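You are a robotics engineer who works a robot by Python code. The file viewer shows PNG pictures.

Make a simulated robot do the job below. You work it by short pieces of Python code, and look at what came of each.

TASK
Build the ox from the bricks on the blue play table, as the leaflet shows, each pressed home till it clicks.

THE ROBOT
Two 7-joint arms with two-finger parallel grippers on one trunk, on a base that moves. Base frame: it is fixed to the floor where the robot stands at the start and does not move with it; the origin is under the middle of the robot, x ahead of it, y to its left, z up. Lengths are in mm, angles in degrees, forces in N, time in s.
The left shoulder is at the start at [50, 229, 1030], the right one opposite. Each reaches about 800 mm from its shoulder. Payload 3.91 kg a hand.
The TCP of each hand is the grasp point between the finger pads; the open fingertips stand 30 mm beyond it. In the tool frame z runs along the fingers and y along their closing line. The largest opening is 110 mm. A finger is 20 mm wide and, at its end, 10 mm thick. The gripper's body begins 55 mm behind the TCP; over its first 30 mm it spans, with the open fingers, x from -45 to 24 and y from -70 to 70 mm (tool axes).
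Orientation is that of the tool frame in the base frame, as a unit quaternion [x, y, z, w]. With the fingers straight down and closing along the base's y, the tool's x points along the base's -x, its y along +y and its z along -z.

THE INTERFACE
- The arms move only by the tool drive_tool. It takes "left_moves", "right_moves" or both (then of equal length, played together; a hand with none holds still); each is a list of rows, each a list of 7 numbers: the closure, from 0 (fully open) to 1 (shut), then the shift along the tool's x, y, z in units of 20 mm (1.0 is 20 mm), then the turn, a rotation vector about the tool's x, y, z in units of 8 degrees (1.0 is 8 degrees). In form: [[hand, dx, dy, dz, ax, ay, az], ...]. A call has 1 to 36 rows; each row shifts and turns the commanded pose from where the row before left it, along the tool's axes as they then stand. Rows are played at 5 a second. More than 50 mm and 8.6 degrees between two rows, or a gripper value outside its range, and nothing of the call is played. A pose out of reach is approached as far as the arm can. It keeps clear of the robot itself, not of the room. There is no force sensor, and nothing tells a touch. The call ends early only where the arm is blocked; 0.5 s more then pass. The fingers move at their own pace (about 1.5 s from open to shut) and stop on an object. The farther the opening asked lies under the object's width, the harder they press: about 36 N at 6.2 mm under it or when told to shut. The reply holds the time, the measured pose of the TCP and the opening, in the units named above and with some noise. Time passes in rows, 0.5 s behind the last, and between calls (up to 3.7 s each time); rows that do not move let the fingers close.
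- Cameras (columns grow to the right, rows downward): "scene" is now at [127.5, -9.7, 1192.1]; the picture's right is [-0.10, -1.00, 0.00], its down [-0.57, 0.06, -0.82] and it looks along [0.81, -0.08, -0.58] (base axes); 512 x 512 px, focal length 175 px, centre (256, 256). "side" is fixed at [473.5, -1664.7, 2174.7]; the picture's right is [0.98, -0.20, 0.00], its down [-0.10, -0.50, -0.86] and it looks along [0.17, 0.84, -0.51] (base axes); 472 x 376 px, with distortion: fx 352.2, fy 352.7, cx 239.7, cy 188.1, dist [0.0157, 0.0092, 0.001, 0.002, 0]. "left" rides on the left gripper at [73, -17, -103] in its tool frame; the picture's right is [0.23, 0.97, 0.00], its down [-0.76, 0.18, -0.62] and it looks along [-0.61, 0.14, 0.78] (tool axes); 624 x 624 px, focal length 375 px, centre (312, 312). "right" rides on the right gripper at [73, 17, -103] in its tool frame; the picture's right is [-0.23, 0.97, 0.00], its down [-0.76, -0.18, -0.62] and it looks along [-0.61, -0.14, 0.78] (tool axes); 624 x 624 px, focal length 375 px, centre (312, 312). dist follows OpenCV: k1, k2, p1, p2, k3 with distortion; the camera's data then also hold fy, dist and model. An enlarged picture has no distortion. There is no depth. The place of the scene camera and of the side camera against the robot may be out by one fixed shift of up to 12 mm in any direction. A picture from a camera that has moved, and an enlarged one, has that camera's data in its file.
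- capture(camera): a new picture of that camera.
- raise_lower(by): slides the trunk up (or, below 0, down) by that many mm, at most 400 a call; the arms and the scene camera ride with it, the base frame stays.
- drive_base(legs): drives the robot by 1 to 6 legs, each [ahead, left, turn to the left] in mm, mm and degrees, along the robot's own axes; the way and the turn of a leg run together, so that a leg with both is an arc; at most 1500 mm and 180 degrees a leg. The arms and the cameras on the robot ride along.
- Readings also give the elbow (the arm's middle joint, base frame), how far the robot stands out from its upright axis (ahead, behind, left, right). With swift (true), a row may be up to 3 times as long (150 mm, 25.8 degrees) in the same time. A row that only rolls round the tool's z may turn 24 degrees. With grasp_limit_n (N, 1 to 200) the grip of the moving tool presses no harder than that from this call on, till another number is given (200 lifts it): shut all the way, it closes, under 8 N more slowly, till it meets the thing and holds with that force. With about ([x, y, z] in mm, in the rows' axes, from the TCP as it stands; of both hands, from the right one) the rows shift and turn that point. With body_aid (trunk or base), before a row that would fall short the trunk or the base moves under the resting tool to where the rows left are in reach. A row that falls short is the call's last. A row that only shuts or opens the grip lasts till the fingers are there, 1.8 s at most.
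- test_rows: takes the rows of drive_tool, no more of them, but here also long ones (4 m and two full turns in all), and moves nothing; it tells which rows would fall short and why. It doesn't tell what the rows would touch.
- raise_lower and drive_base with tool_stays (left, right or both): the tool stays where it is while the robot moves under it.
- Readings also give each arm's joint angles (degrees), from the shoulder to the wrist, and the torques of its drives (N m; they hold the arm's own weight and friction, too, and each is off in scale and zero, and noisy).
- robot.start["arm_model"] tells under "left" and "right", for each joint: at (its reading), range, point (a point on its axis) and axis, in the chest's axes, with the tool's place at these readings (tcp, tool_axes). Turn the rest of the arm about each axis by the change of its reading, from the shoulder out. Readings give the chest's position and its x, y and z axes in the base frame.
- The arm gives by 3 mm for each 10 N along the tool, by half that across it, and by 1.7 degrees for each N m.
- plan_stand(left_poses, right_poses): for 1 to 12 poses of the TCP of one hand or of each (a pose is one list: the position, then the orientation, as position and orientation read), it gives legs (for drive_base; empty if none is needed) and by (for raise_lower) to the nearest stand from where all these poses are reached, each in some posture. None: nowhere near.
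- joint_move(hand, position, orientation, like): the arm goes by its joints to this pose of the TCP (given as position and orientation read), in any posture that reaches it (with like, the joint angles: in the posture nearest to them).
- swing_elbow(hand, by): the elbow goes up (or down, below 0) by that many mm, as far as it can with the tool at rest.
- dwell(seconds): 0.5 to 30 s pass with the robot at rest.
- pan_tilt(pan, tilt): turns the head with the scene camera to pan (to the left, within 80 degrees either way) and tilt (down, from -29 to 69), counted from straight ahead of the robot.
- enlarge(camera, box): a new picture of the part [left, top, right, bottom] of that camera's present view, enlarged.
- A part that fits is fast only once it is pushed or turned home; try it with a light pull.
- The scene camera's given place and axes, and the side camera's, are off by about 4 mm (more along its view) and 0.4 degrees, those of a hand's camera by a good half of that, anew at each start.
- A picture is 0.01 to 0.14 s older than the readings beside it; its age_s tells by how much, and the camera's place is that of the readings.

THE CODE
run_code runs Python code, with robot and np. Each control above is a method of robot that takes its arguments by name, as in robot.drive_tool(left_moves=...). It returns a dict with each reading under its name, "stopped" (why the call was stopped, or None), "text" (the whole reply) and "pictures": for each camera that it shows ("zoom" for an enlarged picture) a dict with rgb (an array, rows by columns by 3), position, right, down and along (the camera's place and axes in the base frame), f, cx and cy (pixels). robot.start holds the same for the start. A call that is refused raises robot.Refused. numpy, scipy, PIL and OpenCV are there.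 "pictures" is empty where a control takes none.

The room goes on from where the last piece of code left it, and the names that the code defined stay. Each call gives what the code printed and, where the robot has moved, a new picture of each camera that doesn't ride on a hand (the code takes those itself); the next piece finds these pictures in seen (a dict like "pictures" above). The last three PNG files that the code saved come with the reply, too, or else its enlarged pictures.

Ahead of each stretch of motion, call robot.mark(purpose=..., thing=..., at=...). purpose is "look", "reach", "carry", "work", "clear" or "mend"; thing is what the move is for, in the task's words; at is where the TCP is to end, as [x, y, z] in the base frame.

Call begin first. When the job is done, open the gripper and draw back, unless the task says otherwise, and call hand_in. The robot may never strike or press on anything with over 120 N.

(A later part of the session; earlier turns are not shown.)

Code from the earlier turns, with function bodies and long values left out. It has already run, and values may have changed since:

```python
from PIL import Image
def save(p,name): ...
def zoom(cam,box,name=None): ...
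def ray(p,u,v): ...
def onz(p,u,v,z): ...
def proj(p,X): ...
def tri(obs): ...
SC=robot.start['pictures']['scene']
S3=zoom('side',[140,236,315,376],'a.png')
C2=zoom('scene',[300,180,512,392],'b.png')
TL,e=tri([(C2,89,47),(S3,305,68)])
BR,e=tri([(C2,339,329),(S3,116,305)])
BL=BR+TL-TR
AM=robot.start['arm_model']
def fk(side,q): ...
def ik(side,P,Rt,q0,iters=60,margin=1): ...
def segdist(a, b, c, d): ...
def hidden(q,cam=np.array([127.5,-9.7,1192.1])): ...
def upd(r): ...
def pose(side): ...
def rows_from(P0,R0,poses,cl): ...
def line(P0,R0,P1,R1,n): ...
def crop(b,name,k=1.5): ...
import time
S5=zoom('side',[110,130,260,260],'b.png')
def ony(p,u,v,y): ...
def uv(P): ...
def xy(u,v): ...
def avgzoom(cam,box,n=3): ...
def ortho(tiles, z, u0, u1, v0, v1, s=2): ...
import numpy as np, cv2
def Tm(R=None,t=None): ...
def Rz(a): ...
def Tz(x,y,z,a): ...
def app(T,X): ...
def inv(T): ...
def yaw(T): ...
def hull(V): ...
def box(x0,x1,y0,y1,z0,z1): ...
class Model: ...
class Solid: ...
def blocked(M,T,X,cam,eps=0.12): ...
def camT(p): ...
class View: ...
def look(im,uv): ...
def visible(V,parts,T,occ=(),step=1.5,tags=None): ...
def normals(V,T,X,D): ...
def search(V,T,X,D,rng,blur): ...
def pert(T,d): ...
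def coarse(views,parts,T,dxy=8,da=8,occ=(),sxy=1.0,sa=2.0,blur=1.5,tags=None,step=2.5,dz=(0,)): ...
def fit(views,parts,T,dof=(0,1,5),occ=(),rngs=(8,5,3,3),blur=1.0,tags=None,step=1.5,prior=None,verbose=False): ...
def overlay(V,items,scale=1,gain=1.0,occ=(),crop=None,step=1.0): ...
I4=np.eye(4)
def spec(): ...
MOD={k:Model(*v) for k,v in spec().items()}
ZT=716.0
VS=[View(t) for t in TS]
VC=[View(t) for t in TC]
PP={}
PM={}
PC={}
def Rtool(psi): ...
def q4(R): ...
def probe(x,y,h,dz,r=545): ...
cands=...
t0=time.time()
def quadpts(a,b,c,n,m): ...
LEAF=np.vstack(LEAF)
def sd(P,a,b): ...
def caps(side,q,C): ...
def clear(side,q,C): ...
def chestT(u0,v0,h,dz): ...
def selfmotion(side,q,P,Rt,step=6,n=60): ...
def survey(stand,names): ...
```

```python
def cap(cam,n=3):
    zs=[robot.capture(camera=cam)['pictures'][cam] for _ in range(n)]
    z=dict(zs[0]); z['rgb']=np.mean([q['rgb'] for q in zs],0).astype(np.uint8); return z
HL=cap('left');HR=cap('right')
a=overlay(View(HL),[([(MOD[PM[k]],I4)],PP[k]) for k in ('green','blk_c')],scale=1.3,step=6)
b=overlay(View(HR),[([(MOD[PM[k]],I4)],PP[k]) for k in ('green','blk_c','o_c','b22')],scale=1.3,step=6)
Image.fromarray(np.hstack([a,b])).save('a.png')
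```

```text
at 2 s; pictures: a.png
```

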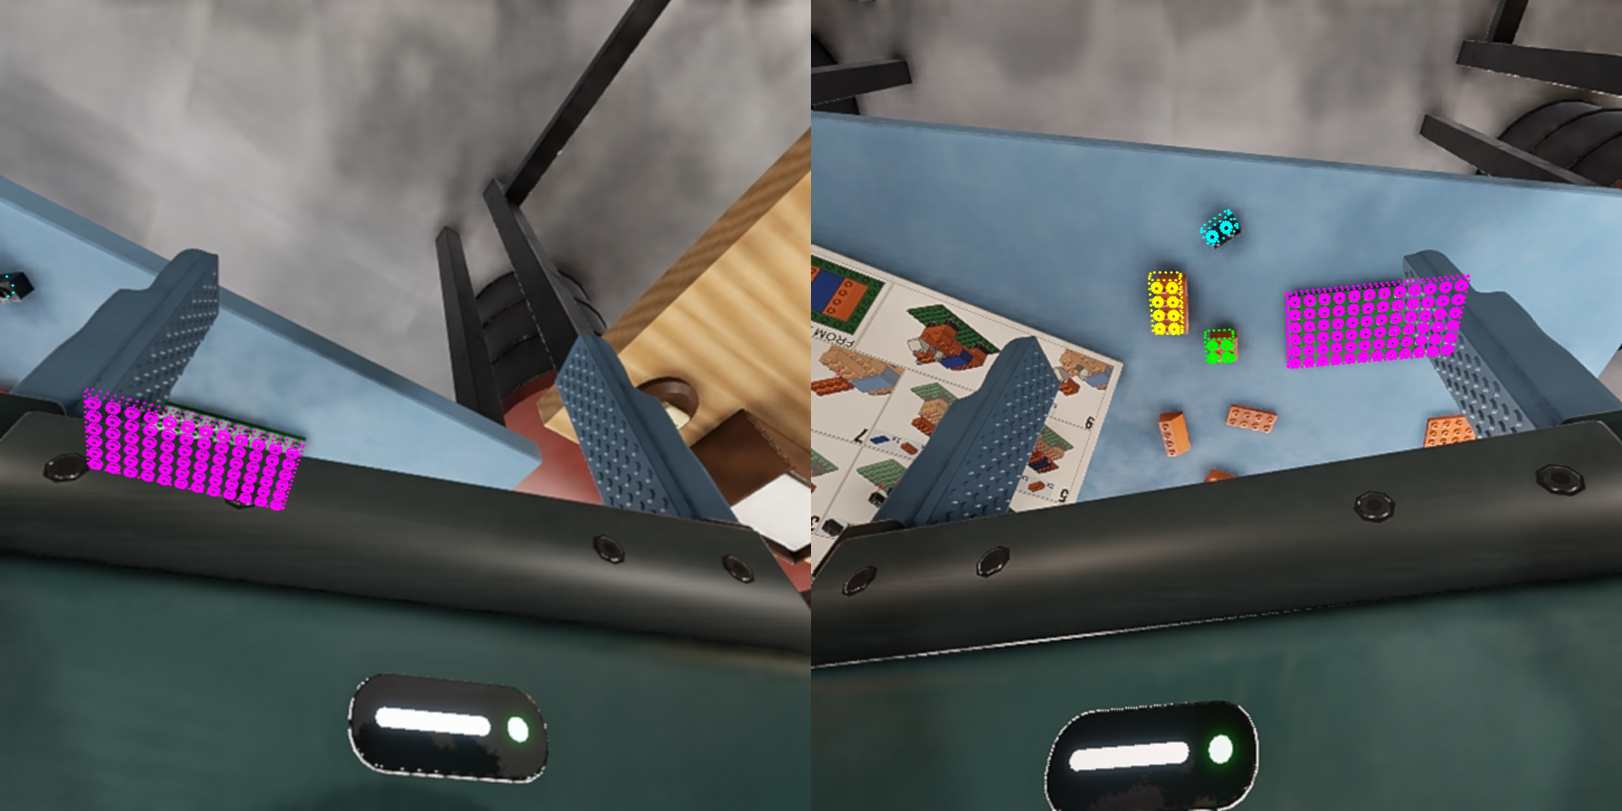

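```python
ZR1=avgzoom('right',[355,175,505,325]); ZR2=avgzoom('right',[240,150,360,270]); ZR3=avgzoom('right',[255,260,385,390]); ZL1=avgzoom('left',[110,270,250,410]); ZL2=avgzoom('left',[0,170,104,274])
print(ZR1['rgb'].shape,ZR1['f'])
V1=View(ZR1)
g=[(MOD['green'],I4)]
T=coarse([V1],g,PP['green'],dxy=7,da=2,sa=1); T,info=fit([V1],g,T,dof=(0,1,2,5),rngs=(6,4,3,2,2)); print(T[:3,3],yaw(T),info); Tg=T
ims=[overlay(V1,[(g,T)],scale=1.3,step=3)]
V2=View(ZR2);it=[]
for k in('blk_c','o_c','b22'):
    pa=[(MOD[PM[k]],I4)];T=PP[k].copy();T[2,3]=Tg[2,3]
    T=coarse([V2],pa,T,dxy=8,da=4); T,info=fit([V2],pa,T,dof=(0,1,2,5),rngs=(6,4,3,2,2)); print(k,T[:3,3],yaw(T),info); it.append((pa,T))
ims.append(overlay(V2,it,scale=1.3,step=2))
Image.fromarray(np.hstack(ims)).save('a.png')
F1=avgzoom('right',[420,170,570,320]);F2=avgzoom('right',[80,240,230,390])
Image.fromarray(np.hstack([F2['rgb'],F1['rgb']])).save('b.png')
```

```text
(624, 624, 3) 1560.1
[700.09897178   0.90675594 700.88639391] 82.93523604561574 {'n': 4058, 'inl': 0.68, 'rms': 0.66, 'sd': array([0.15, 0.32, 0.54, 0.07])}
blk_c [ 555.94708002 -143.83888986  688.85192517] -73.15600505200163 {'n': 226, 'inl': 0.62, 'rms': 0.77, 'sd': array([0.95, 1.83, 6.15, 1.57])}
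o_c [ 619.84216857 -217.15472979  699.15539885] -13.453824007947919 {'n': 614, 'inl': 0.92, 'rms': 0.61, 'sd': array([0.91, 0.18, 1.78, 0.23])}
b22 [ 686.74500969 -173.21323963  697.67916388] -10.279385488783127 {'n': 186, 'inl': 0.96, 'rms': 0.55, 'sd': array([3.23, 0.28, 5.42, 1.17])}
at 2 s; pictures: a.png, b.png
```

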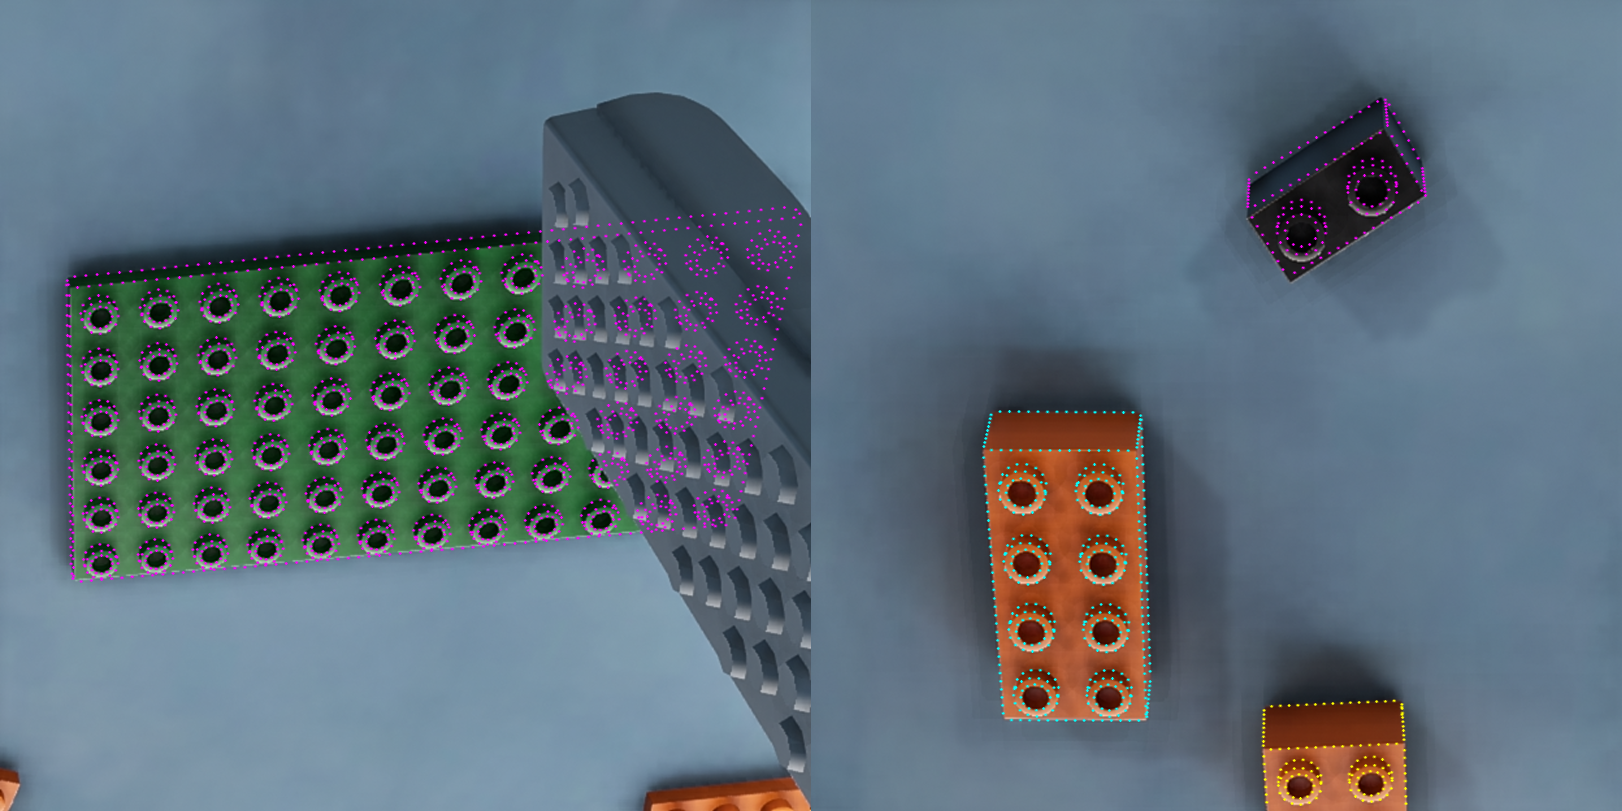

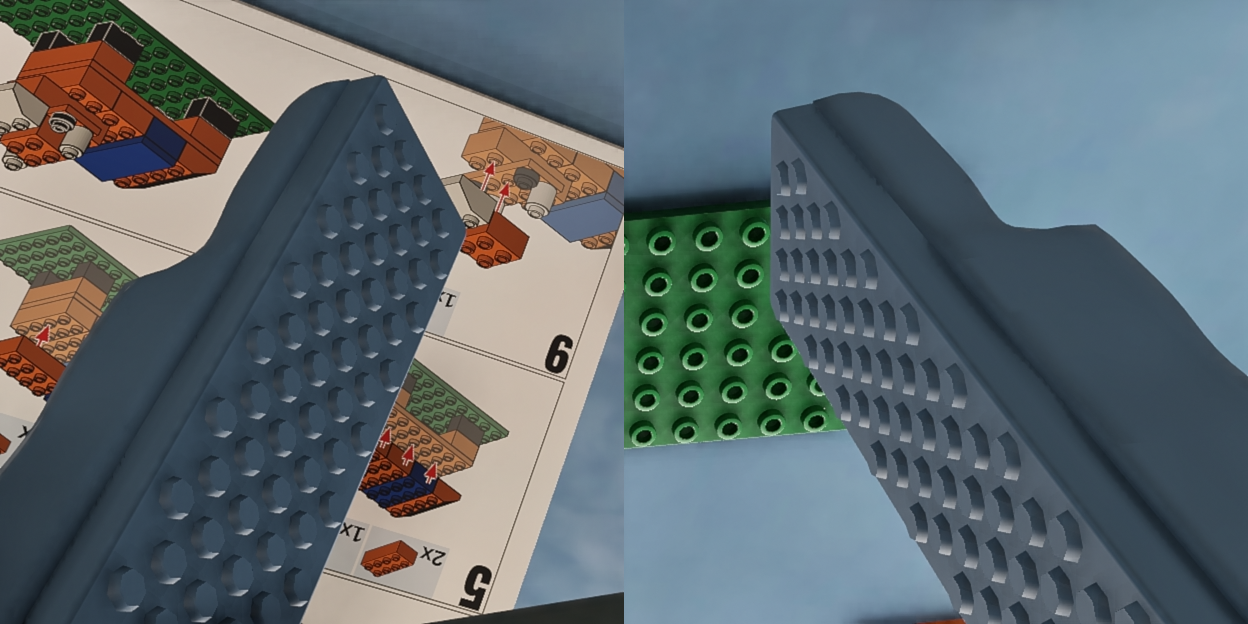

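```python
def fingers(gap):
    S=[]
    for s in(1,-1):
        g=gap/2
        S.append(box(-10.5,10.5,*sorted([s*(g-.2),s*(g+10.5)]),-60,30.5))
        S.append(box(-11,11,*sorted([s*(g-.2),s*(g+21)]),-60,12))
    S.append(box(-45,26,-90,90,-140,-53))
    return Solid(S)
def TT(side): P,R=pose(side); return Tm(R,P)
V1.occ=[(fingers(110),TT('right'))]; VL=View(ZL1); VL.occ=[(fingers(110),TT('left'))]
T1,info=fit([V1],g,Tg,dof=(0,1,2,5),rngs=(4,3,2,2)); print(T1[:3,3],yaw(T1),info)
T2=coarse([VL],g,T1,dxy=7,da=0); T2,info=fit([VL],g,T2,dof=(0,1,2,5),rngs=(6,4,3,2,2)); print(T2[:3,3],yaw(T2),info)
c=[60,-30,10]
o1=V1.T[:3,3];o2=VL.T[:3,3];d1=app(T1,c)-o1;d2=app(T2,c)-o2
s=np.linalg.lstsq(np.c_[d1,-d2],o2-o1,rcond=None)[0];print(s,s*16,o1+d1*s[0],o2+d2*s[1])
Image.fromarray(np.hstack([overlay(V1,[(g,T1)],scale=1.3,step=3),overlay(VL,[(g,T2)],scale=1.3,step=3)])).save('a.png')
```

```text
[700.55762567   1.10189981 700.10285192] 82.91801134069661 {'n': 2782, 'inl': 0.91, 'rms': 0.62, 'sd': array([0.15, 0.35, 0.59, 0.08])}
[701.83979681   0.94275375 700.38304701] 82.64368041355335 {'n': 6, 'inl': 1.0, 'rms': 0.02, 'sd': array([1000.  ,  693.84,  720.16,   15.52])}
[0.99700353 0.99500873] [15.95205653 15.92013972] [736.66798871  56.44161643 711.59927892] [737.18252626  56.92861134 712.12708056]
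at 2 s; pictures: a.png
```

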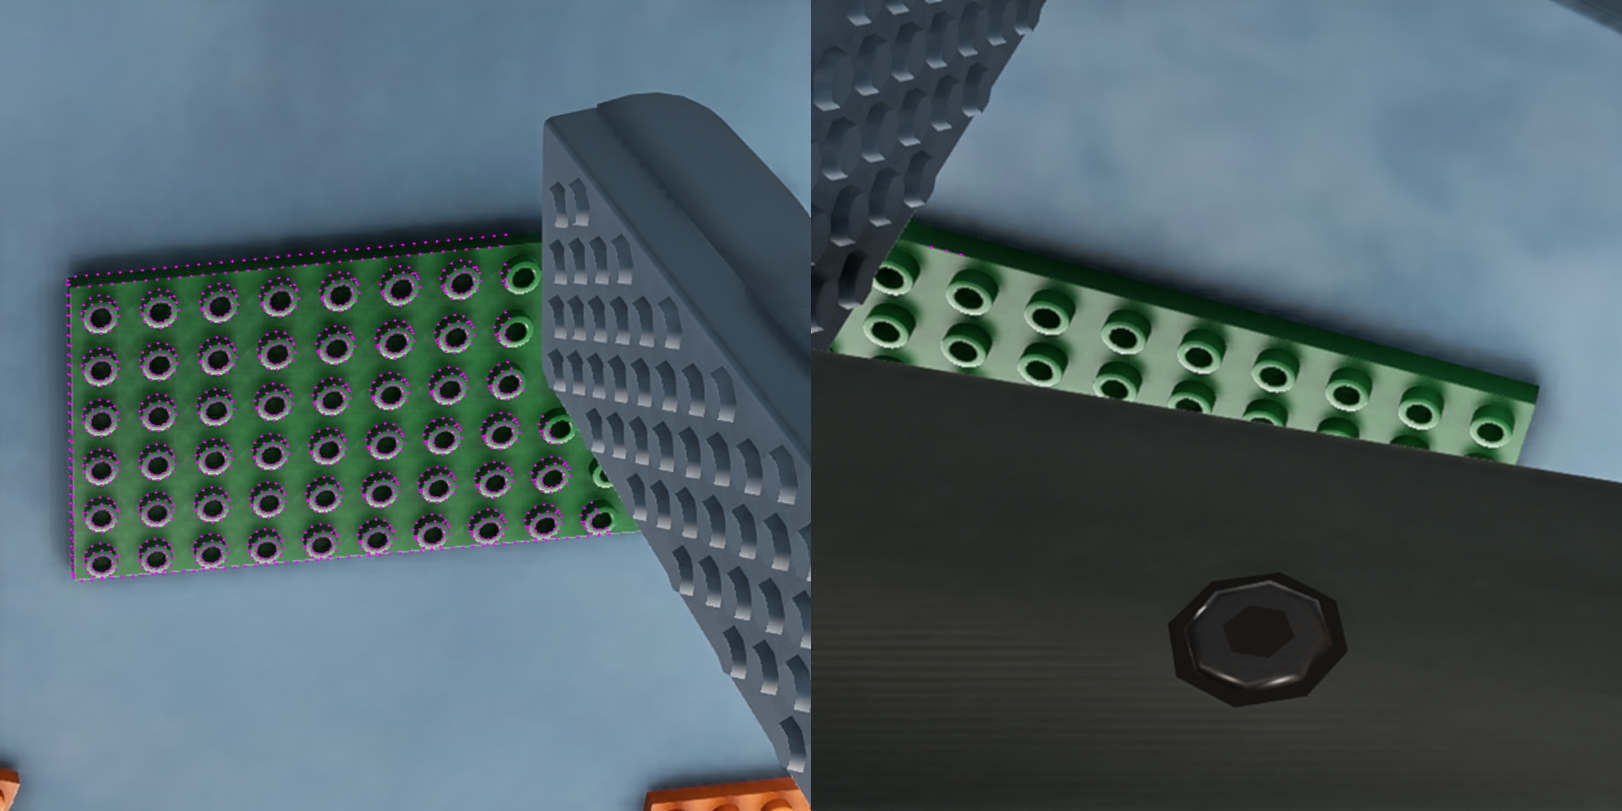

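```python
def fingers(gap,m=0.3):
    S=[]
    for s in(1,-1):
        g=gap/2
        S.append(box(-10-m,10+m,*sorted([s*(g-m),s*(g+10+m)]),-60,30+m))
        S.append(box(-10-m,10+m,*sorted([s*(g-m),s*(g+19)]),-60,10))
    S.append(box(-45,BX,-90,90,-140,-55))
    return Solid(S)
for V,side,u,v in[(View(HR),'right',312,360),(View(HL),'left',312,362),(View(HL),'left',100,330)]:
    d=V.T[:3,:3]@np.array([(u-V.cx)/V.f,(v-V.cy)/V.f,1]);Ti=inv(TT(side));o=app(Ti,V.T[:3,3]);d=Ti[:3,:3]@d;print(o.round(1),(o+d*(-55-o[2])/d[2]).round(1))
BX=23.5
V1.occ=[(fingers(110),TT('right'))]; VL.occ=[(fingers(110),TT('left'))]
T2=coarse([VL],g,T1,dxy=7,da=0); T2,info=fit([VL],g,T2,dof=(0,1,2,5),rngs=(6,4,3,2,2)); print(T2[:3,3],yaw(T2),info)
c=[40,35,10]
o1=V1.T[:3,3];o2=VL.T[:3,3];d1=app(T1,c)-o1;d2=app(T2,c)-o2
s=np.linalg.lstsq(np.c_[d1,-d2],o2-o1,rcond=None)[0];print(s,s*16,o1+d1*s[0],o2+d2*s[1])
Image.fromarray(overlay(VL,[(g,T2)],scale=1.3,step=3)).save('a.png')
```

```text
[  70.5   18.3 -102.4] [ 23.    7.2 -55. ]
[  72.5  -16.5 -103.8] [ 23.1  -4.8 -55. ]
[  72.5  -16.5 -103.8] [ 22.5 -42.3 -55. ]
[ 6.99171022e+02 -6.56449899e-01  6.96592332e+02] 82.73130245568201 {'n': 795, 'inl': 0.82, 'rms': 0.63, 'sd': array([0.2 , 0.89, 0.91, 0.16])}
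[1.00203114 0.99842897] [16.0324983  15.97486347] [671.33745504  45.42935478 709.0885045 ] [668.96410223  43.57206863 707.14723279]
at 2 s; pictures: a.png
```

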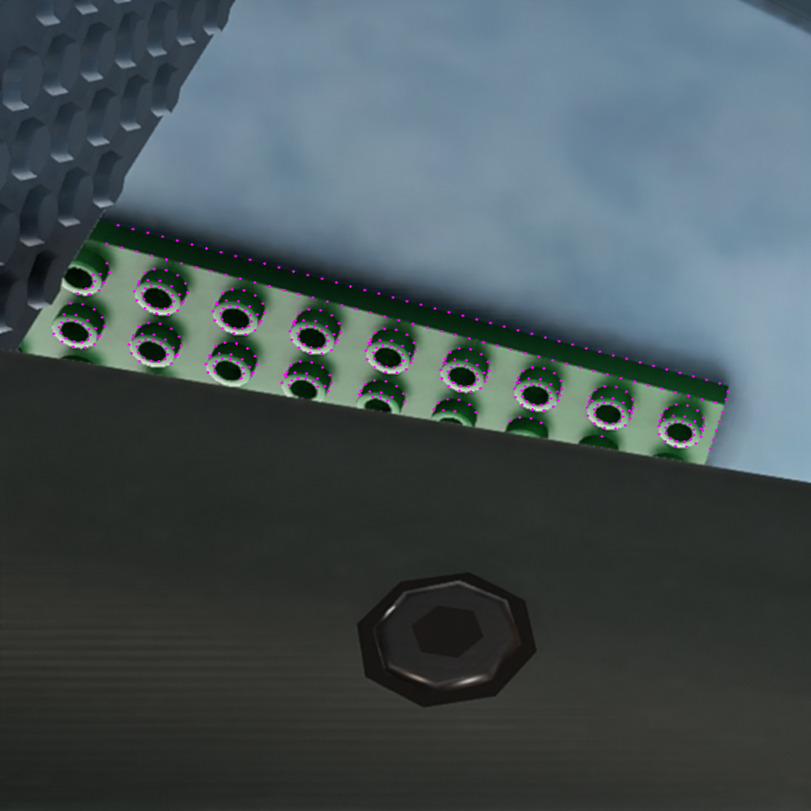

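```python
ZT=699.0
Tg=T1.copy(); o=V1.T[:3,3]; Tg[:3,3]=o+(Tg[:3,3]-o)*(ZT-o[2])/(Tg[2,3]-o[2]); Tg[:2,3]-=0.7
Tc,info=fit(VC,g,PC['green'],dof=(0,1,2,5),rngs=(4,3,2,2)); print('scene',Tc[:3,3],yaw(Tc),info)
dC=Tg[:3,3]-Tc[:3,3]; print(dC)
def reproj(T,V,z):
    o=V.T[:3,3];T=T.copy();c=T[:3,3]+[0,0,10];T[:3,3]=o+(c-o)*(z+10-o[2])/(c[2]-o[2])-[0,0,10];return T
Ts=reproj(PP['green'],VS[0],Tc[2,3]); dS=Tg[:3,3]-Ts[:3,3]; print(dS)
PN={}
for k in PP:
    a=reproj(PP[k],VS[0],Tc[2,3]);a[:3,3]+=dS
    if k in PC:
        b=reproj(PC[k],VC[0],Tc[2,3]);b[:3,3]+=dC; print(k,uv(a[:3,3]).round(),(b-a)[:2,3].round(1)); a[:3,3]=(a[:3,3]*.6+b[:3,3]*.4)
    PN[k]=a
def shifted(p,d): q=dict(p);q['position']=np.array(p['position'])+d;return q
C2s,S3s=shifted(C2,dC),shifted(S3,dS)
TL,e=tri([(C2s,89,47),(S3s,305,68)]);print('TL',TL.round(),uv(TL).round(),e)
BR,e=tri([(C2s,339,329),(S3s,116,305)]);print('BR',BR.round(),e)
TR=onz(C2s,450,107,TL[2]);BL=BR+TL-TR;print(TR.round(),BL.round(),'BL by hand cam',onz(HR,(1123-811)/1.3,364/1.3,ZT+2).round())
LEAF=[quadpts(BL,BR,TL,30,22)]
for uvp in [(298,206),(233,313)]:
    foot=onz(S3s,*uvp,ZT+3); s=((foot-BL)[:2]@(BR-BL)[:2])/np.linalg.norm((BR-BL)[:2])**2
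    top=BL+(BR-BL)*s+(TL-BL)*0.85
    LEAF.append(np.array([top+(foot-top)*t for t in np.linspace(0,1,20)]))
LEAF=np.vstack(LEAF)
E=avgzoom('right',[20,60,124,164]);E2=avgzoom('right',[500,90,604,194]);Image.fromarray(np.hstack([E['rgb'],E2['rgb']])).save('a.png')
```

```text
scene [697.76589906  -3.17677385 707.80668615] 82.51818486922403 {'n': 8003, 'inl': 0.92, 'rms': 0.65, 'sd': array([0.1 , 0.69, 0.59, 0.09])}
[ 2.77577926  3.82180884 -8.80668615]
[ 9.30118472 -7.29183041 -8.80668615]
green [665. 222.] [-0.4  1. ]
blk_a [934. 466.] [ 1.4 -4. ]
blk_b [903. 382.] [ 0.4 -3.7]
blk_c [570.  37.] [-1.1  1.9]
o_a [1048.  166.] [-1. -2.]
o_b [951.  80.] [-2.4 -0.6]
o_c [657. -12.] [-2.1  2.3]
o_d [1020.  -48.] [-3.8  0.8]
p48 [816. 411.] [ 1.2 -2.2]
p24 [821. 100.] [-1.5  0.2]
tile [991. 355.] [ 0.5 -3.5]
s24 [854.  -2.] [-2.3  1.3]
b22 [706.  51.] [-1.8  1.4]
cyl_a [907. 255.] [-0.3 -1.2]
cyl_b [1065. -125.] [ 0.6 -0.7]
eye_a [952. 264.] [-0.3 -1.1]
eye_b [1073.   47.] [-2.9 -0.3]
TL [ 803. -398.  962.] [ 887. -124.] [0.78, 0.78]
BR [ 422. -629.  701.] [2.74, 2.74]
[ 536. -724.  962.] [ 689. -303.  701.] BL by hand cam [ 688. -303.  701.]
at 2 s; pictures: a.png
```

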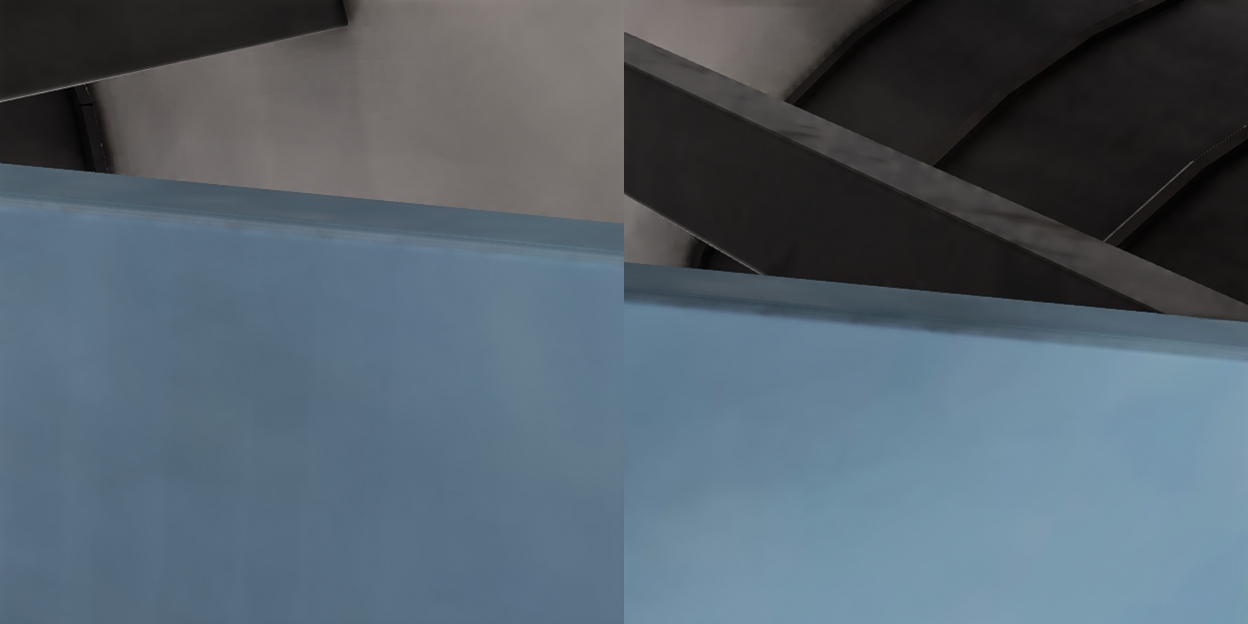

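```python
print('edge',uv(onz(E,312,226,ZT)).round(),uv(onz(E2,312,326,ZT)).round())
for nm,u,v in[('legL blue',(1428-811)/1.3,125/1.3),('leg wood',(1463-811)/1.3,52/1.3),('legR',(908-811)/1.3,70/1.3)]: print(nm,uv(onz(HR,u,v,0)).round())
SCs=shifted(SC,dC)
for nm,u,v,z in[('legR',397,412,0),('legR2',415,450,0),('stool floor',415,395,0),('legL',199,363,0),('legW',183,385,0)]: print(nm,uv(onz(SCs,u,v,z)).round())
S5s=shifted(S5,dS);print('bottle base',uv(onz(S5s,121,228,730)).round(),'napkin',uv(onz(S5s,258,218,730)).round())
b=onz(S5s,121,228,730);print([ (z,proj(S5s,[b[0],b[1],z]).round().tolist()) for z in(850,900,950,1000)])
PP=PN
for st in [(297,-215,90,100),(297,-215,90,150),(285,-180,84,100)]:
    print(st);survey(st,['blk_d','blue','s22','cyl_b','o_d','green','blk_c','o_c','b22'])
for st in [(297,40,90,100),(297,40,90,150)]:
    print(st);survey(st,['blk_a','tile','o_a','eye_b','o_b','o_d','green','o_e'])
```

```text
edge [ 505. -263.] [503. 334.]
legL blue [540. 489.]
leg wood [409. 513.]
legR [ 542. -607.]
legR [ 556. -615.]
legR2 [ 425. -639.]
stool floor [ 658. -742.]
legL [545. 498.]
legW [417. 531.]
bottle base [ 45. 577.] napkin [374. 663.]
[(850, [114.0, 187.0]), (900, [111.0, 170.0]), (950, [108.0, 152.0]), (1000, [105.0, 133.0])]
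(297, -215, 90, 100)
  blk_d D 583 dir -94 elbow z 947 1057 best clear 25 z 1057 [ 117.  117. -142.   43.  -78.   63.] ok>25: z [0, 0]
  blue D 525 dir -104 elbow z 1028 1162 best clear 60 z 1162 [  68.  116. -143.   69.  -32.   35.] ok>25: z [1086, 1162]
  s22 D 518 dir -92 elbow z 941 1174 best clear 45 z 1168 [  49.  106. -124.   72.  -30.   33.] ok>25: z [1092, 1174]
  cyl_b D 578 dir -86 elbow z 1115 1119 best clear 43 z 1115 [  68.   92. -143.   45.  -22.   47.] ok>25: z [1115, 1119]
  o_d D 545 dir -77 elbow z 1112 1154 best clear 52 z 1154 [-61. 107. -31.  61.   4.  37.] ok>25: z [1120, 1154]
  green D 438 dir -20 elbow z 895 1164 best clear 213 z 1164 [ 106.   56. -141.   96.  -84.   52.] ok>25: z [895, 1164]
  blk_c D 291 dir -12 elbow z 850 1114 best clear 152 z 1114 [  90.   63. -142.  131. -129.   54.] ok>25: z [850, 1114]
  o_c D 286 dir -40 elbow z 1114 1203 best clear 88 z 1203 [ -62.  129.  -12.  132. -155.   26.] ok>25: z [1114, 1203]
  b22 D 347 dir -40 elbow z 837 1117 best clear 93 z 1117 [  97.   88. -141.  118. -115.   52.] ok>25: z [837, 1117]
(297, -215, 90, 150)
  blk_d D 602 dir -94 elbow z 1008 1098 best clear 43 z 1098 [-29.  77. -50.  27. -13.  51.] ok>25: z [1068, 1098]
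  blue D 546 dir -104 elbow z 1154 1158 best clear 54 z 1158 [-59.  89. -55.  61.  43.  37.] ok>25: z [1154, 1158]
  s22 D 540 dir -92 elbow z 1174 1177 best clear 45 z 1176 [  55.   95. -142.   63.   -7.   30.] ok>25: z [1174, 1177]
  cyl_b D 597 dir -86 elbow z 996 1109 best clear 35 z 1106 [ -5.  80. -67.  32. -23.  50.] ok>25: z [1080, 1109]
  o_d D 566 dir -77 elbow z 956 1149 best clear 42 z 1149 [  68.   84. -142.   52.  -27.   39.] ok>25: z [1121, 1149]
  green D 457 dir -20 elbow z 908 1186 best clear 242 z 1186 [  96.   54. -139.   91.  -85.   46.] ok>25: z [908, 1186]
  blk_c D 328 dir -12 elbow z 912 1141 best clear 174 z 1134 [  80.   59. -139.  123. -135.   49.] ok>25: z [912, 1141]
  o_c D 324 dir -40 elbow z 916 1152 best clear 88 z 1138 [  42.   84. -101.  124. -137.   48.] ok>25: z [916, 1152]
  b22 D 378 dir -40 elbow z 894 1159 best clear 109 z 1148 [  70.   81. -122.  111. -118.   44.] ok>25: z [894, 1159]
(285, -180, 84, 100)
  blk_d D 591 dir -89 elbow z 1094 1099 best clear 43 z 1098 [-36.  87. -46.  37. -10.  51.] ok>25: z [1094, 1099]
  blue D 535 dir -99 elbow z 960 1162 best clear 56 z 1162 [  52.  106. -137.   65.  -10.   35.] ok>25: z [1090, 1162]
  s22 D 526 dir -88 elbow z 908 1169 best clear 41 z 1162 [  39.  102. -113.   69.  -30.   35.] ok>25: z [1102, 1169]
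  cyl_b D 585 dir -81 elbow z 950 1105 best clear 35 z 1105 [  67.   87. -140.   41.  -23.   50.] ok>25: z [1078, 1105]
  o_d D 550 dir -72 elbow z 1114 1147 best clear 43 z 1147 [-61. 104. -18.  59. -17.  39.] ok>25: z [1122, 1147]
  green D 431 dir -15 elbow z 894 1168 best clear 218 z 1168 [ 105.   52. -141.   98.  -84.   51.] ok>25: z [894, 1168]
  blk_c D 285 dir -9 elbow z 853 1112 best clear 147 z 1112 [  89.   61. -142.  132. -131.   54.] ok>25: z [853, 1112]
  o_c D 284 dir -38 elbow z 856 1114 best clear 84 z 1113 [  47.   90.  -99.  132. -131.   54.] ok>25: z [856, 1114]
  b22 D 344 dir -36 elbow z 837 1119 best clear 97 z 1119 [  96.   85. -141.  119. -115.   52.] ok>25: z [837, 1119]
(297, 40, 90, 100)
  blk_a D 591 dir -47 elbow z 959 1087 best clear 349 z 1087 [  81.   58. -139.   37.  -41.   55.] ok>25: z [959, 1087]
  tile D 573 dir -60 elbow z 935 1105 best clear 288 z 1105 [  84.   75. -139.   49.  -48.   51.] ok>25: z [935, 1105]
  o_a D 566 dir -82 elbow z 1117 1134 best clear 241 z 1134 [-62.  99. -28.  52.   0.  42.] ok>25: z [1117, 1134]
  eye_b D 584 dir -95 elbow z 950 1059 best clear 106 z 950 [ 161.  131.  -97.   42. -156.   89.] ok>25: z [950, 1059]
  o_b D 471 dir -91 elbow z 999 1201 best clear 142 z 1175 [-59. 113. -58.  87.  62.  32.] ok>25: z [999, 1201]
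  o_d D 550 dir -106 elbow z 990 1123 best clear 42 z 1123 [  87.  123. -142.   59.  -52.   47.] ok>25: z [1096, 1123]
  green no ik 243
  o_e D 436 dir -28 elbow z 854 1134 best clear 340 z 1134 [  98.   65. -141.   96.  -92.   46.] ok>25: z [854, 1134]
(297, 40, 90, 150)
  blk_a too far 610
  tile D 592 dir -60 elbow z 988 1114 best clear 325 z 1114 [  69.   66. -141.   36.  -27.   48.] ok>25: z [988, 1114]
  o_a D 586 dir -82 elbow z 979 1130 best clear 238 z 1130 [  54.   81. -143.   41.   -2.   44.] ok>25: z [979, 1130]
  eye_b too far 603
  o_b D 495 dir -91 elbow z 1187 1204 best clear 140 z 1203 [-14.  98. -80.  79.  15.  19.] ok>25: z [1187, 1204]
  o_d D 571 dir -106 elbow z 1005 1092 best clear 28 z 1092 [ 113.  131. -140.   49.  -79.   56.] ok>25: z [1085, 1092]
  green D 277 dir -46 elbow z 1164 1254 best clear 290 z 1224 [ -43.  106.  -21.  134. -140.   38.] ok>25: z [1164, 1254]
  o_e D 462 dir -28 elbow z 899 1164 best clear 377 z 1164 [  90.   59. -143.   89.  -89.   37.] ok>25: z [899, 1164]
at 2 s; pictures: none, as the robot has not moved
```

```python
K1=avgzoom('side',[58,268,158,348]); K2=avgzoom('scene',[260,410,345,495]); K3=avgzoom('side',[80,315,158,376])
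Image.fromarray(K1['rgb']).resize((1180,940),Image.LANCZOS).save('a.png'); Image.fromarray(K2['rgb']).save('b.png'); Image.fromarray(K3['rgb']).resize((944,752),Image.LANCZOS).save('c.png')
```

```text
at 2 s; pictures: a.png, b.png, c.png
```

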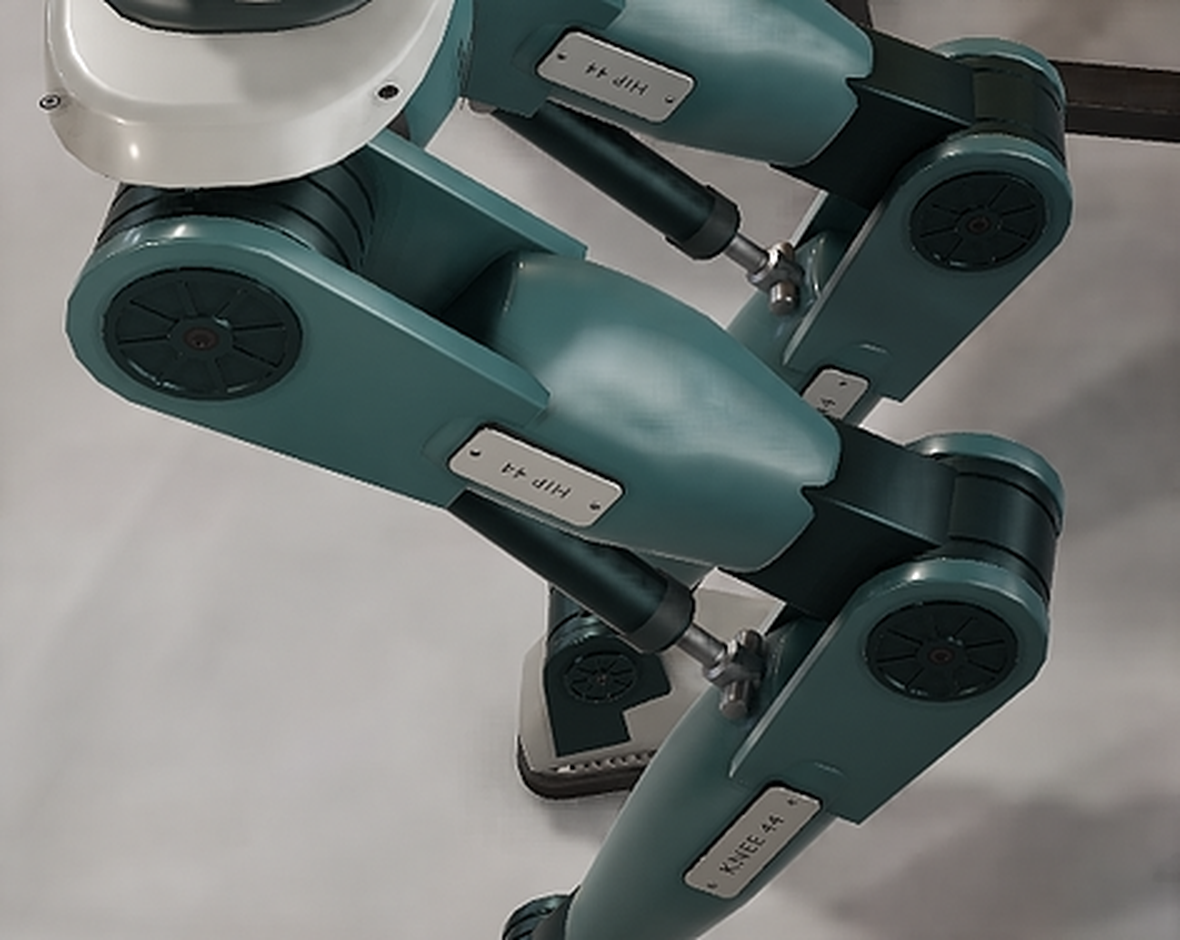

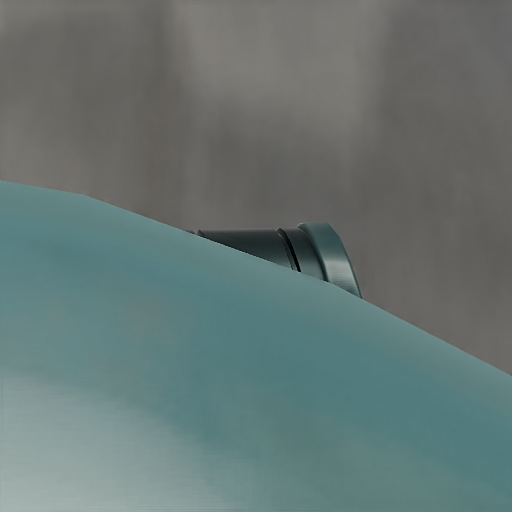

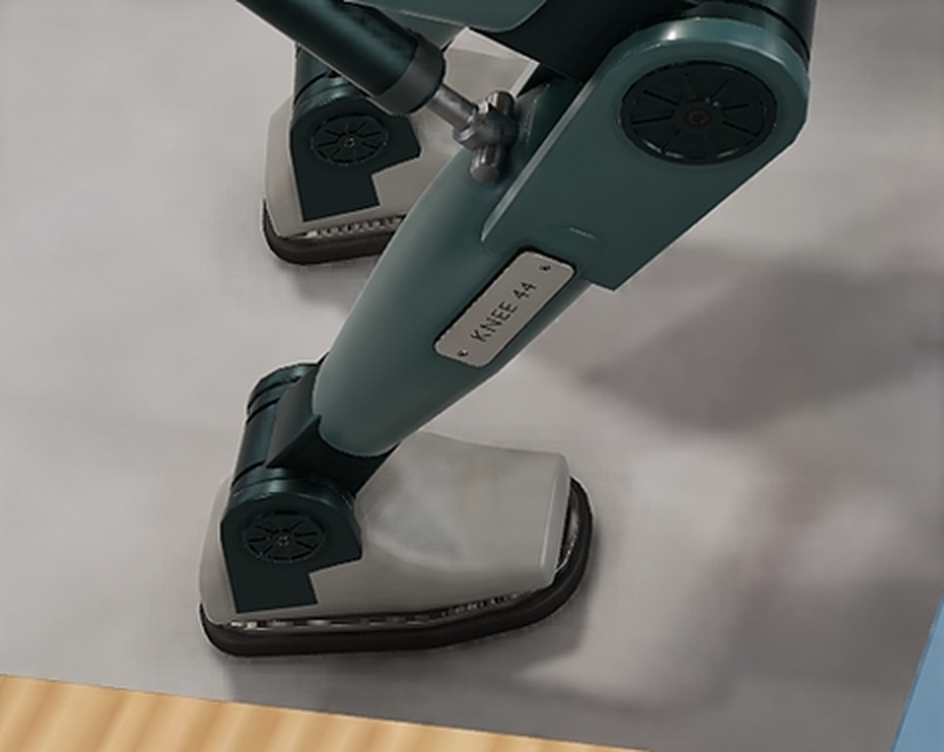

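```python
K1s,K3s,K2s=shifted(K1,dS),shifted(K3,dS),shifted(K2,dC)
print('R foot outer',onz(K3s,420/2,645/2,0).round(),'L foot inner',onz(K3s,340/2,262/2,0).round())
for y in(-170,-180,-190): print(y,'knee',ony(K1s,940/2.5,657/2.5,y).round(),'kneefront',ony(K1s,1050/2.5,640/2.5,y).round(),'hip',ony(K1s,199/2.5,338/2.5,y).round(),'plate corner',ony(K1s,548/2.5,405/2.5,y).round())
for y in(50,60,70): print(y,'L knee inner',ony(K1s,977/2.5,224/2.5,y).round())
for z in (400,430): print('scene knee outer',onz(K2s,332,228,z).round())
print('pelvis rear',ony(K1s,47/2.5,20/2.5,-60).round())
```

```text
R foot outer [ -43. -172.    0.] L foot inner [-113.   82.    0.]
-170 knee [ 154. -170.  374.] kneefront [ 209. -170.  373.] hip [-136. -170.  669.] plate corner [   4. -170.  593.]
-180 knee [ 157. -180.  386.] kneefront [ 211. -180.  385.] hip [-132. -180.  679.] plate corner [   7. -180.  604.]
-190 knee [ 159. -190.  398.] kneefront [ 213. -190.  397.] hip [-128. -190.  689.] plate corner [  10. -190.  614.]
50 L knee inner [175.  50. 452.]
60 L knee inner [173.  60. 442.]
70 L knee inner [171.  70. 432.]
scene knee outer [ 211. -194.  400.]
scene knee outer [ 208. -187.  430.]
pelvis rear [-200.  -60.  776.]
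at 2 s; pictures: none, as the robot has not moved
```

```python
P0,R0=pose('right')
def dry(wps,side='right',cl=1):
    P0,R0=pose(side)
    rows=rows_from(P0,R0,wps,[cl]*len(wps)); return robot.test_rows(**{side+'_moves':rows})['text']
Rd=Rtool(180)
for ztip in (740,680,620,560):
    w=[(np.array([400,-300,900.]),Rd),(np.array([350,-170,ztip+30.]),Rd)]+[(np.array([x,-170,ztip+30.]),Rd) for x in range(320,-100,-20)]
    print(ztip,dry(w)[:400])
```

```text
740 right hand would fall short: row 7, 8, 9, 10, 11, 12, 13, 14, 15, 16, 17, 18, 19, 20, 21, 22, 23 (row 7: joint 4 at its end (1 is at the shoulder); short by 17.0 mm and 0.0 degrees; no clear posture reaches the last pose from here; it does with the base 100.0 mm ahead and 0.0 to the left; with body_aid the robot looks for a place from which the rows are in reach)
680 right hand would fall short: row 8, 9, 10, 11, 12, 13, 14, 15, 16, 17, 18, 19, 20, 21, 22, 23 (row 8: joint 4 at its end (1 is at the shoulder); short by 7.0 mm and 0.0 degrees; no clear posture reaches the last pose from here; it does with the base 100.0 mm ahead and 0.0 to the left; with body_aid the robot looks for a place from which the rows are in reach)
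620 right hand would fall short: row 9, 10, 11, 12, 13, 14, 15, 16, 17, 18, 19, 20, 21, 22, 23 (row 9: the arm would meet the robot's body; short by 8.0 mm and 0.0 degrees; no clear posture reaches the last pose from here; it does with the base 100.0 mm ahead and 0.0 to the left; with body_aid the robot looks for a place from which the rows are in reach)
560 right hand would fall short: row 8, 9, 10, 11, 12, 13, 14, 15, 16, 17, 18, 19, 20, 21, 22, 23 (row 8: the arm would meet the robot's body; short by 10.0 mm and 0.0 degrees; no clear posture reaches the last pose from here; it does with the base 0.0 mm ahead and 100.0 to the left; with body_aid the robot looks for a place from which the rows are in reach)
at 2 s; pictures: scene, side
```

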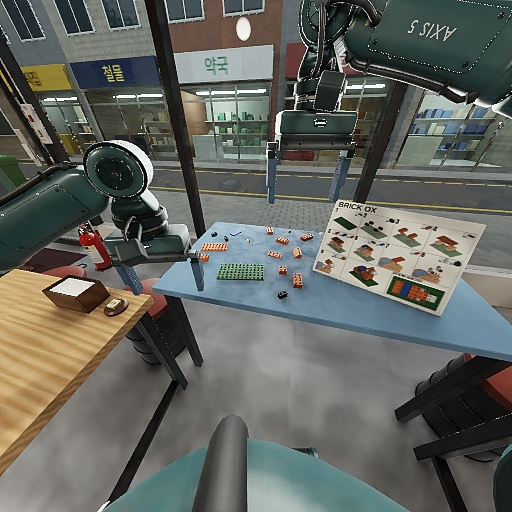

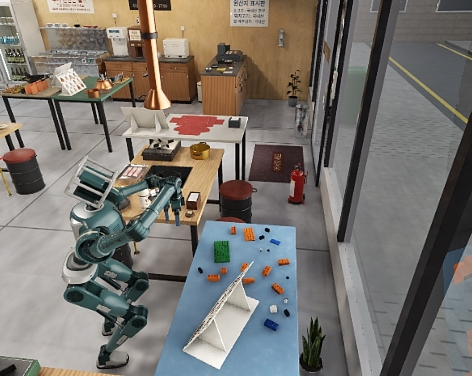

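```python
import re
def Rfrom(z,x):
    z=np.array(z,float);z/=np.linalg.norm(z);x=np.array(x,float);x-=z*(x@z);x/=np.linalg.norm(x);return np.c_[x,np.cross(z,x),z]
zz=np.array([0,1,-0.5]);zz/=np.linalg.norm(zz);Rs=Rfrom(zz,[-1,0,0])
ys=list(range(-300,-30,10))
for ztip in (700,640,560):
  for x in (-130,-40,40,100,160,220):
    w=[(np.array([400,-380,900.]),Rd),(np.array([300,-380,ztip+30.]),Rs)]+[(np.array([x,y,ztip])-30*zz,Rs) for y in ys]
    t=dry(w);m=re.search(r'\(row (\d+): (.*?); short by ([\d.]+)',t)
    print(ztip,x,(ys[int(m[1])-3] if int(m[1])>2 else 'early',m[2][:45],m[3]) if m else t[:50])
```

```text
700 -130 ('early', 'joint 7 at its end (1 is at the shoulder)', '95.0')
700 -40 ('early', 'joint 7 at its end (1 is at the shoulder)', '95.0')
700 40 ('early', 'joint 7 at its end (1 is at the shoulder)', '95.0')
700 100 ('early', 'joint 7 at its end (1 is at the shoulder)', '95.0')
700 160 ('early', 'joint 7 at its end (1 is at the shoulder)', '95.0')
700 220 ('early', 'joint 7 at its end (1 is at the shoulder)', '95.0')
640 -130 ('early', 'joint 7 at its end (1 is at the shoulder)', '132.0')
640 -40 ('early', 'joint 7 at its end (1 is at the shoulder)', '132.0')
640 40 ('early', 'joint 7 at its end (1 is at the shoulder)', '132.0')
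640 100 ('early', 'joint 7 at its end (1 is at the shoulder)', '132.0')
640 160 ('early', 'joint 7 at its end (1 is at the shoulder)', '132.0')
640 220 ('early', 'joint 7 at its end (1 is at the shoulder)', '132.0')
560 -130 ('early', 'joint 7 at its end (1 is at the shoulder)', '182.0')
560 -40 ('early', 'joint 7 at its end (1 is at the shoulder)', '182.0')
560 40 ('early', 'joint 7 at its end (1 is at the shoulder)', '182.0')
560 100 ('early', 'joint 7 at its end (1 is at the shoulder)', '182.0')
560 160 ('early', 'joint 7 at its end (1 is at the shoulder)', '182.0')
560 220 ('early', 'joint 7 at its end (1 is at the shoulder)', '182.0')
at 2 s; pictures: scene, side
```

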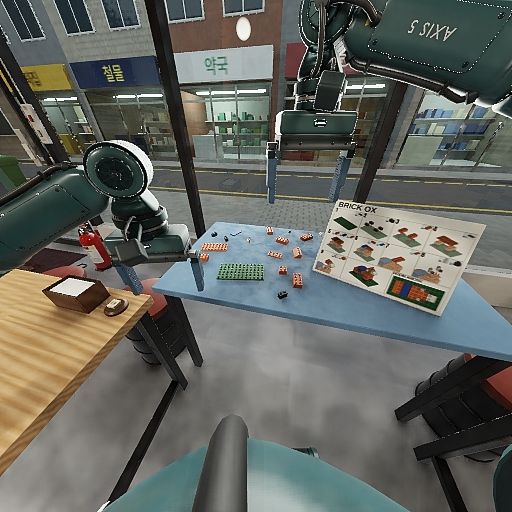

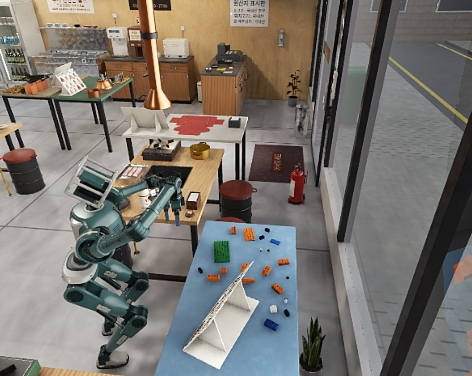

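```python
Rs=Rfrom(zz,[0,1,1])
for ztip in (700,640,560):
  for x in (-130,-40,40,100,160,220):
    w=[(np.array([400,-380,900.]),Rtool(90)),(np.array([300,-400,ztip+30.]),Rs)]+[(np.array([x,y,ztip])-30*zz,Rs) for y in ys]
    t=dry(w);m=re.search(r'\(row (\d+): (.*?); short by ([\d.]+)',t)
    print(ztip,x,(ys[int(m[1])-3] if int(m[1])>2 else 'early',m[2][:45],m[3]) if m else t[:50])
```

```text
700 -130 (-300, 'joint 2, 3 at its end (1 is at the shoulder)', '19.0')
700 -40 (-230, 'joint 3, 7 at its end (1 is at the shoulder)', '11.0')
700 40 (-160, "the arm would meet the robot's body", '9.0')
700 100 (-160, "the arm would meet the robot's body", '9.0')
700 160 (-160, "the arm would meet the robot's body", '8.0')
700 220 every row is in reach
640 -130 (-300, 'joint 3, 7 at its end (1 is at the shoulder)', '141.0')
640 -40 (-300, 'joint 3, 7 at its end (1 is at the shoulder)', '57.0')
640 40 (-240, 'joint 3, 7 at its end (1 is at the shoulder)', '11.0')
640 100 (-190, "the arm would meet the robot's body", '12.0')
640 160 (-190, "the arm would meet the robot's body", '12.0')
640 220 (-190, "the arm would meet the robot's body", '13.0')
560 -130 (-300, 'joint 1, 7 at its end (1 is at the shoulder)', '106.0')
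560 -40 (-200, "the arm would meet the robot's body", '6.0')
560 40 (-200, "the arm would meet the robot's body", '6.0')
560 100 (-200, "the arm would meet the robot's body", '6.0')
560 160 (-200, "the arm would meet the robot's body", '8.0')
560 220 (-200, "the arm would meet the robot's body", '7.0')
at 2 s; pictures: scene, side
```

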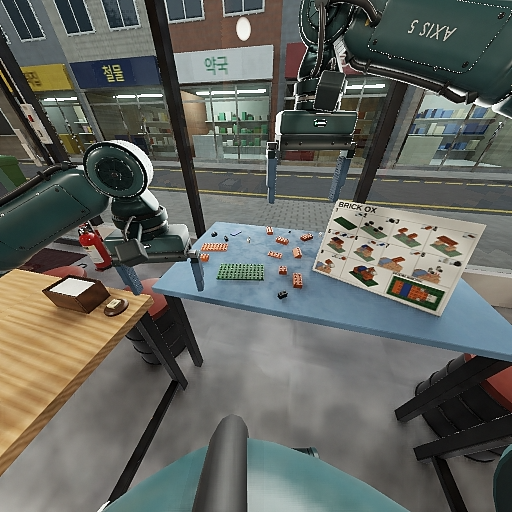

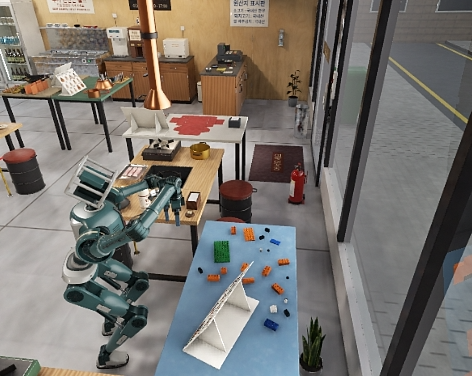

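```python
def reach_line(p0,p1,Rr,pre,n=25):
    p0=np.array(p0,float);p1=np.array(p1,float);pts=[p0+(p1-p0)*i/n for i in range(n+1)]
    w=pre+[(p-30*Rr[:,2],Rr) for p in pts]
    t=dry(w);m=re.search(r'\(row (\d+): (.*?); short by ([\d.]+)',t)
    if not m: return 'free'
    i=int(m[1])-1-len(pre)
    if i<1: return 'early '+m[2][:20]
    d=(p1-p0)/np.linalg.norm(p1-p0)
    return (pts[i]-d*float(m[3])).round().tolist(),m[2][:22]
pre=[(np.array([400,-380,900.]),Rtool(90)),(np.array([300,-400,720.]),Rs)]
for z in (660,675,690,720,750,780,820):
    print(z,[reach_line([x,-280,z],[x,-30,z],Rs,pre) for x in (60,130,170,190,205)])
print('top of lower slab',reach_line([240,-150,720],[240,-150,560],Rs,pre),reach_line([215,-170,720],[215,-170,560],Rs,pre),reach_line([100,-185,720],[100,-185,560],Rs,pre))
```

```text
660 [([60.0, -201.0, 660.0], 'the arm would meet the'), ([130.0, -201.0, 660.0], 'the arm would meet the'), ([170.0, -201.0, 660.0], 'the arm would meet the'), ([190.0, -201.0, 660.0], 'the arm would meet the'), ([205.0, -202.0, 660.0], 'the arm would meet the')]
675 [([60.0, -194.0, 675.0], 'the arm would meet the'), ([130.0, -194.0, 675.0], 'the arm would meet the'), ([170.0, -194.0, 675.0], 'the arm would meet the'), ([190.0, -194.0, 675.0], 'the arm would meet the'), ([205.0, -194.0, 675.0], 'the arm would meet the')]
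690 [([60.0, -168.0, 690.0], 'the arm would meet the'), ([130.0, -170.0, 690.0], 'the arm would meet the'), ([170.0, -167.0, 690.0], 'the arm would meet the'), 'free', 'free']
720 [([60.0, -168.0, 720.0], 'the arm would meet the'), ([130.0, -170.0, 720.0], 'the arm would meet the'), ([170.0, -167.0, 720.0], 'the arm would meet the'), 'free', 'free']
750 [([60.0, -168.0, 750.0], 'joint 4 at its end (1 '), ([130.0, -170.0, 750.0], 'the arm would meet the'), ([170.0, -167.0, 750.0], 'the arm would meet the'), 'free', 'free']
780 [([60.0, -201.0, 780.0], 'joint 4 at its end (1 '), ([130.0, -181.0, 780.0], 'joint 4 at its end (1 '), ([170.0, -167.0, 780.0], 'the arm would meet the'), ([190.0, -126.0, 780.0], 'joint 4 at its end (1 '), ([205.0, -100.0, 780.0], 'joint 4 at its end (1 ')]
820 [([60.0, -231.0, 820.0], 'joint 4 at its end (1 '), ([130.0, -215.0, 820.0], 'joint 4 at its end (1 '), ([170.0, -190.0, 820.0], 'joint 4 at its end (1 '), ([190.0, -171.0, 820.0], 'joint 4 at its end (1 '), ([205.0, -151.0, 820.0], 'joint 4 at its end (1 ')]
top of lower slab ([240.0, -150.0, 582.0], 'the arm would meet the') ([215.0, -170.0, 678.0], 'the arm would meet the') ([100.0, -185.0, 679.0], 'the arm would meet the')
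at 2 s; pictures: scene, side
```

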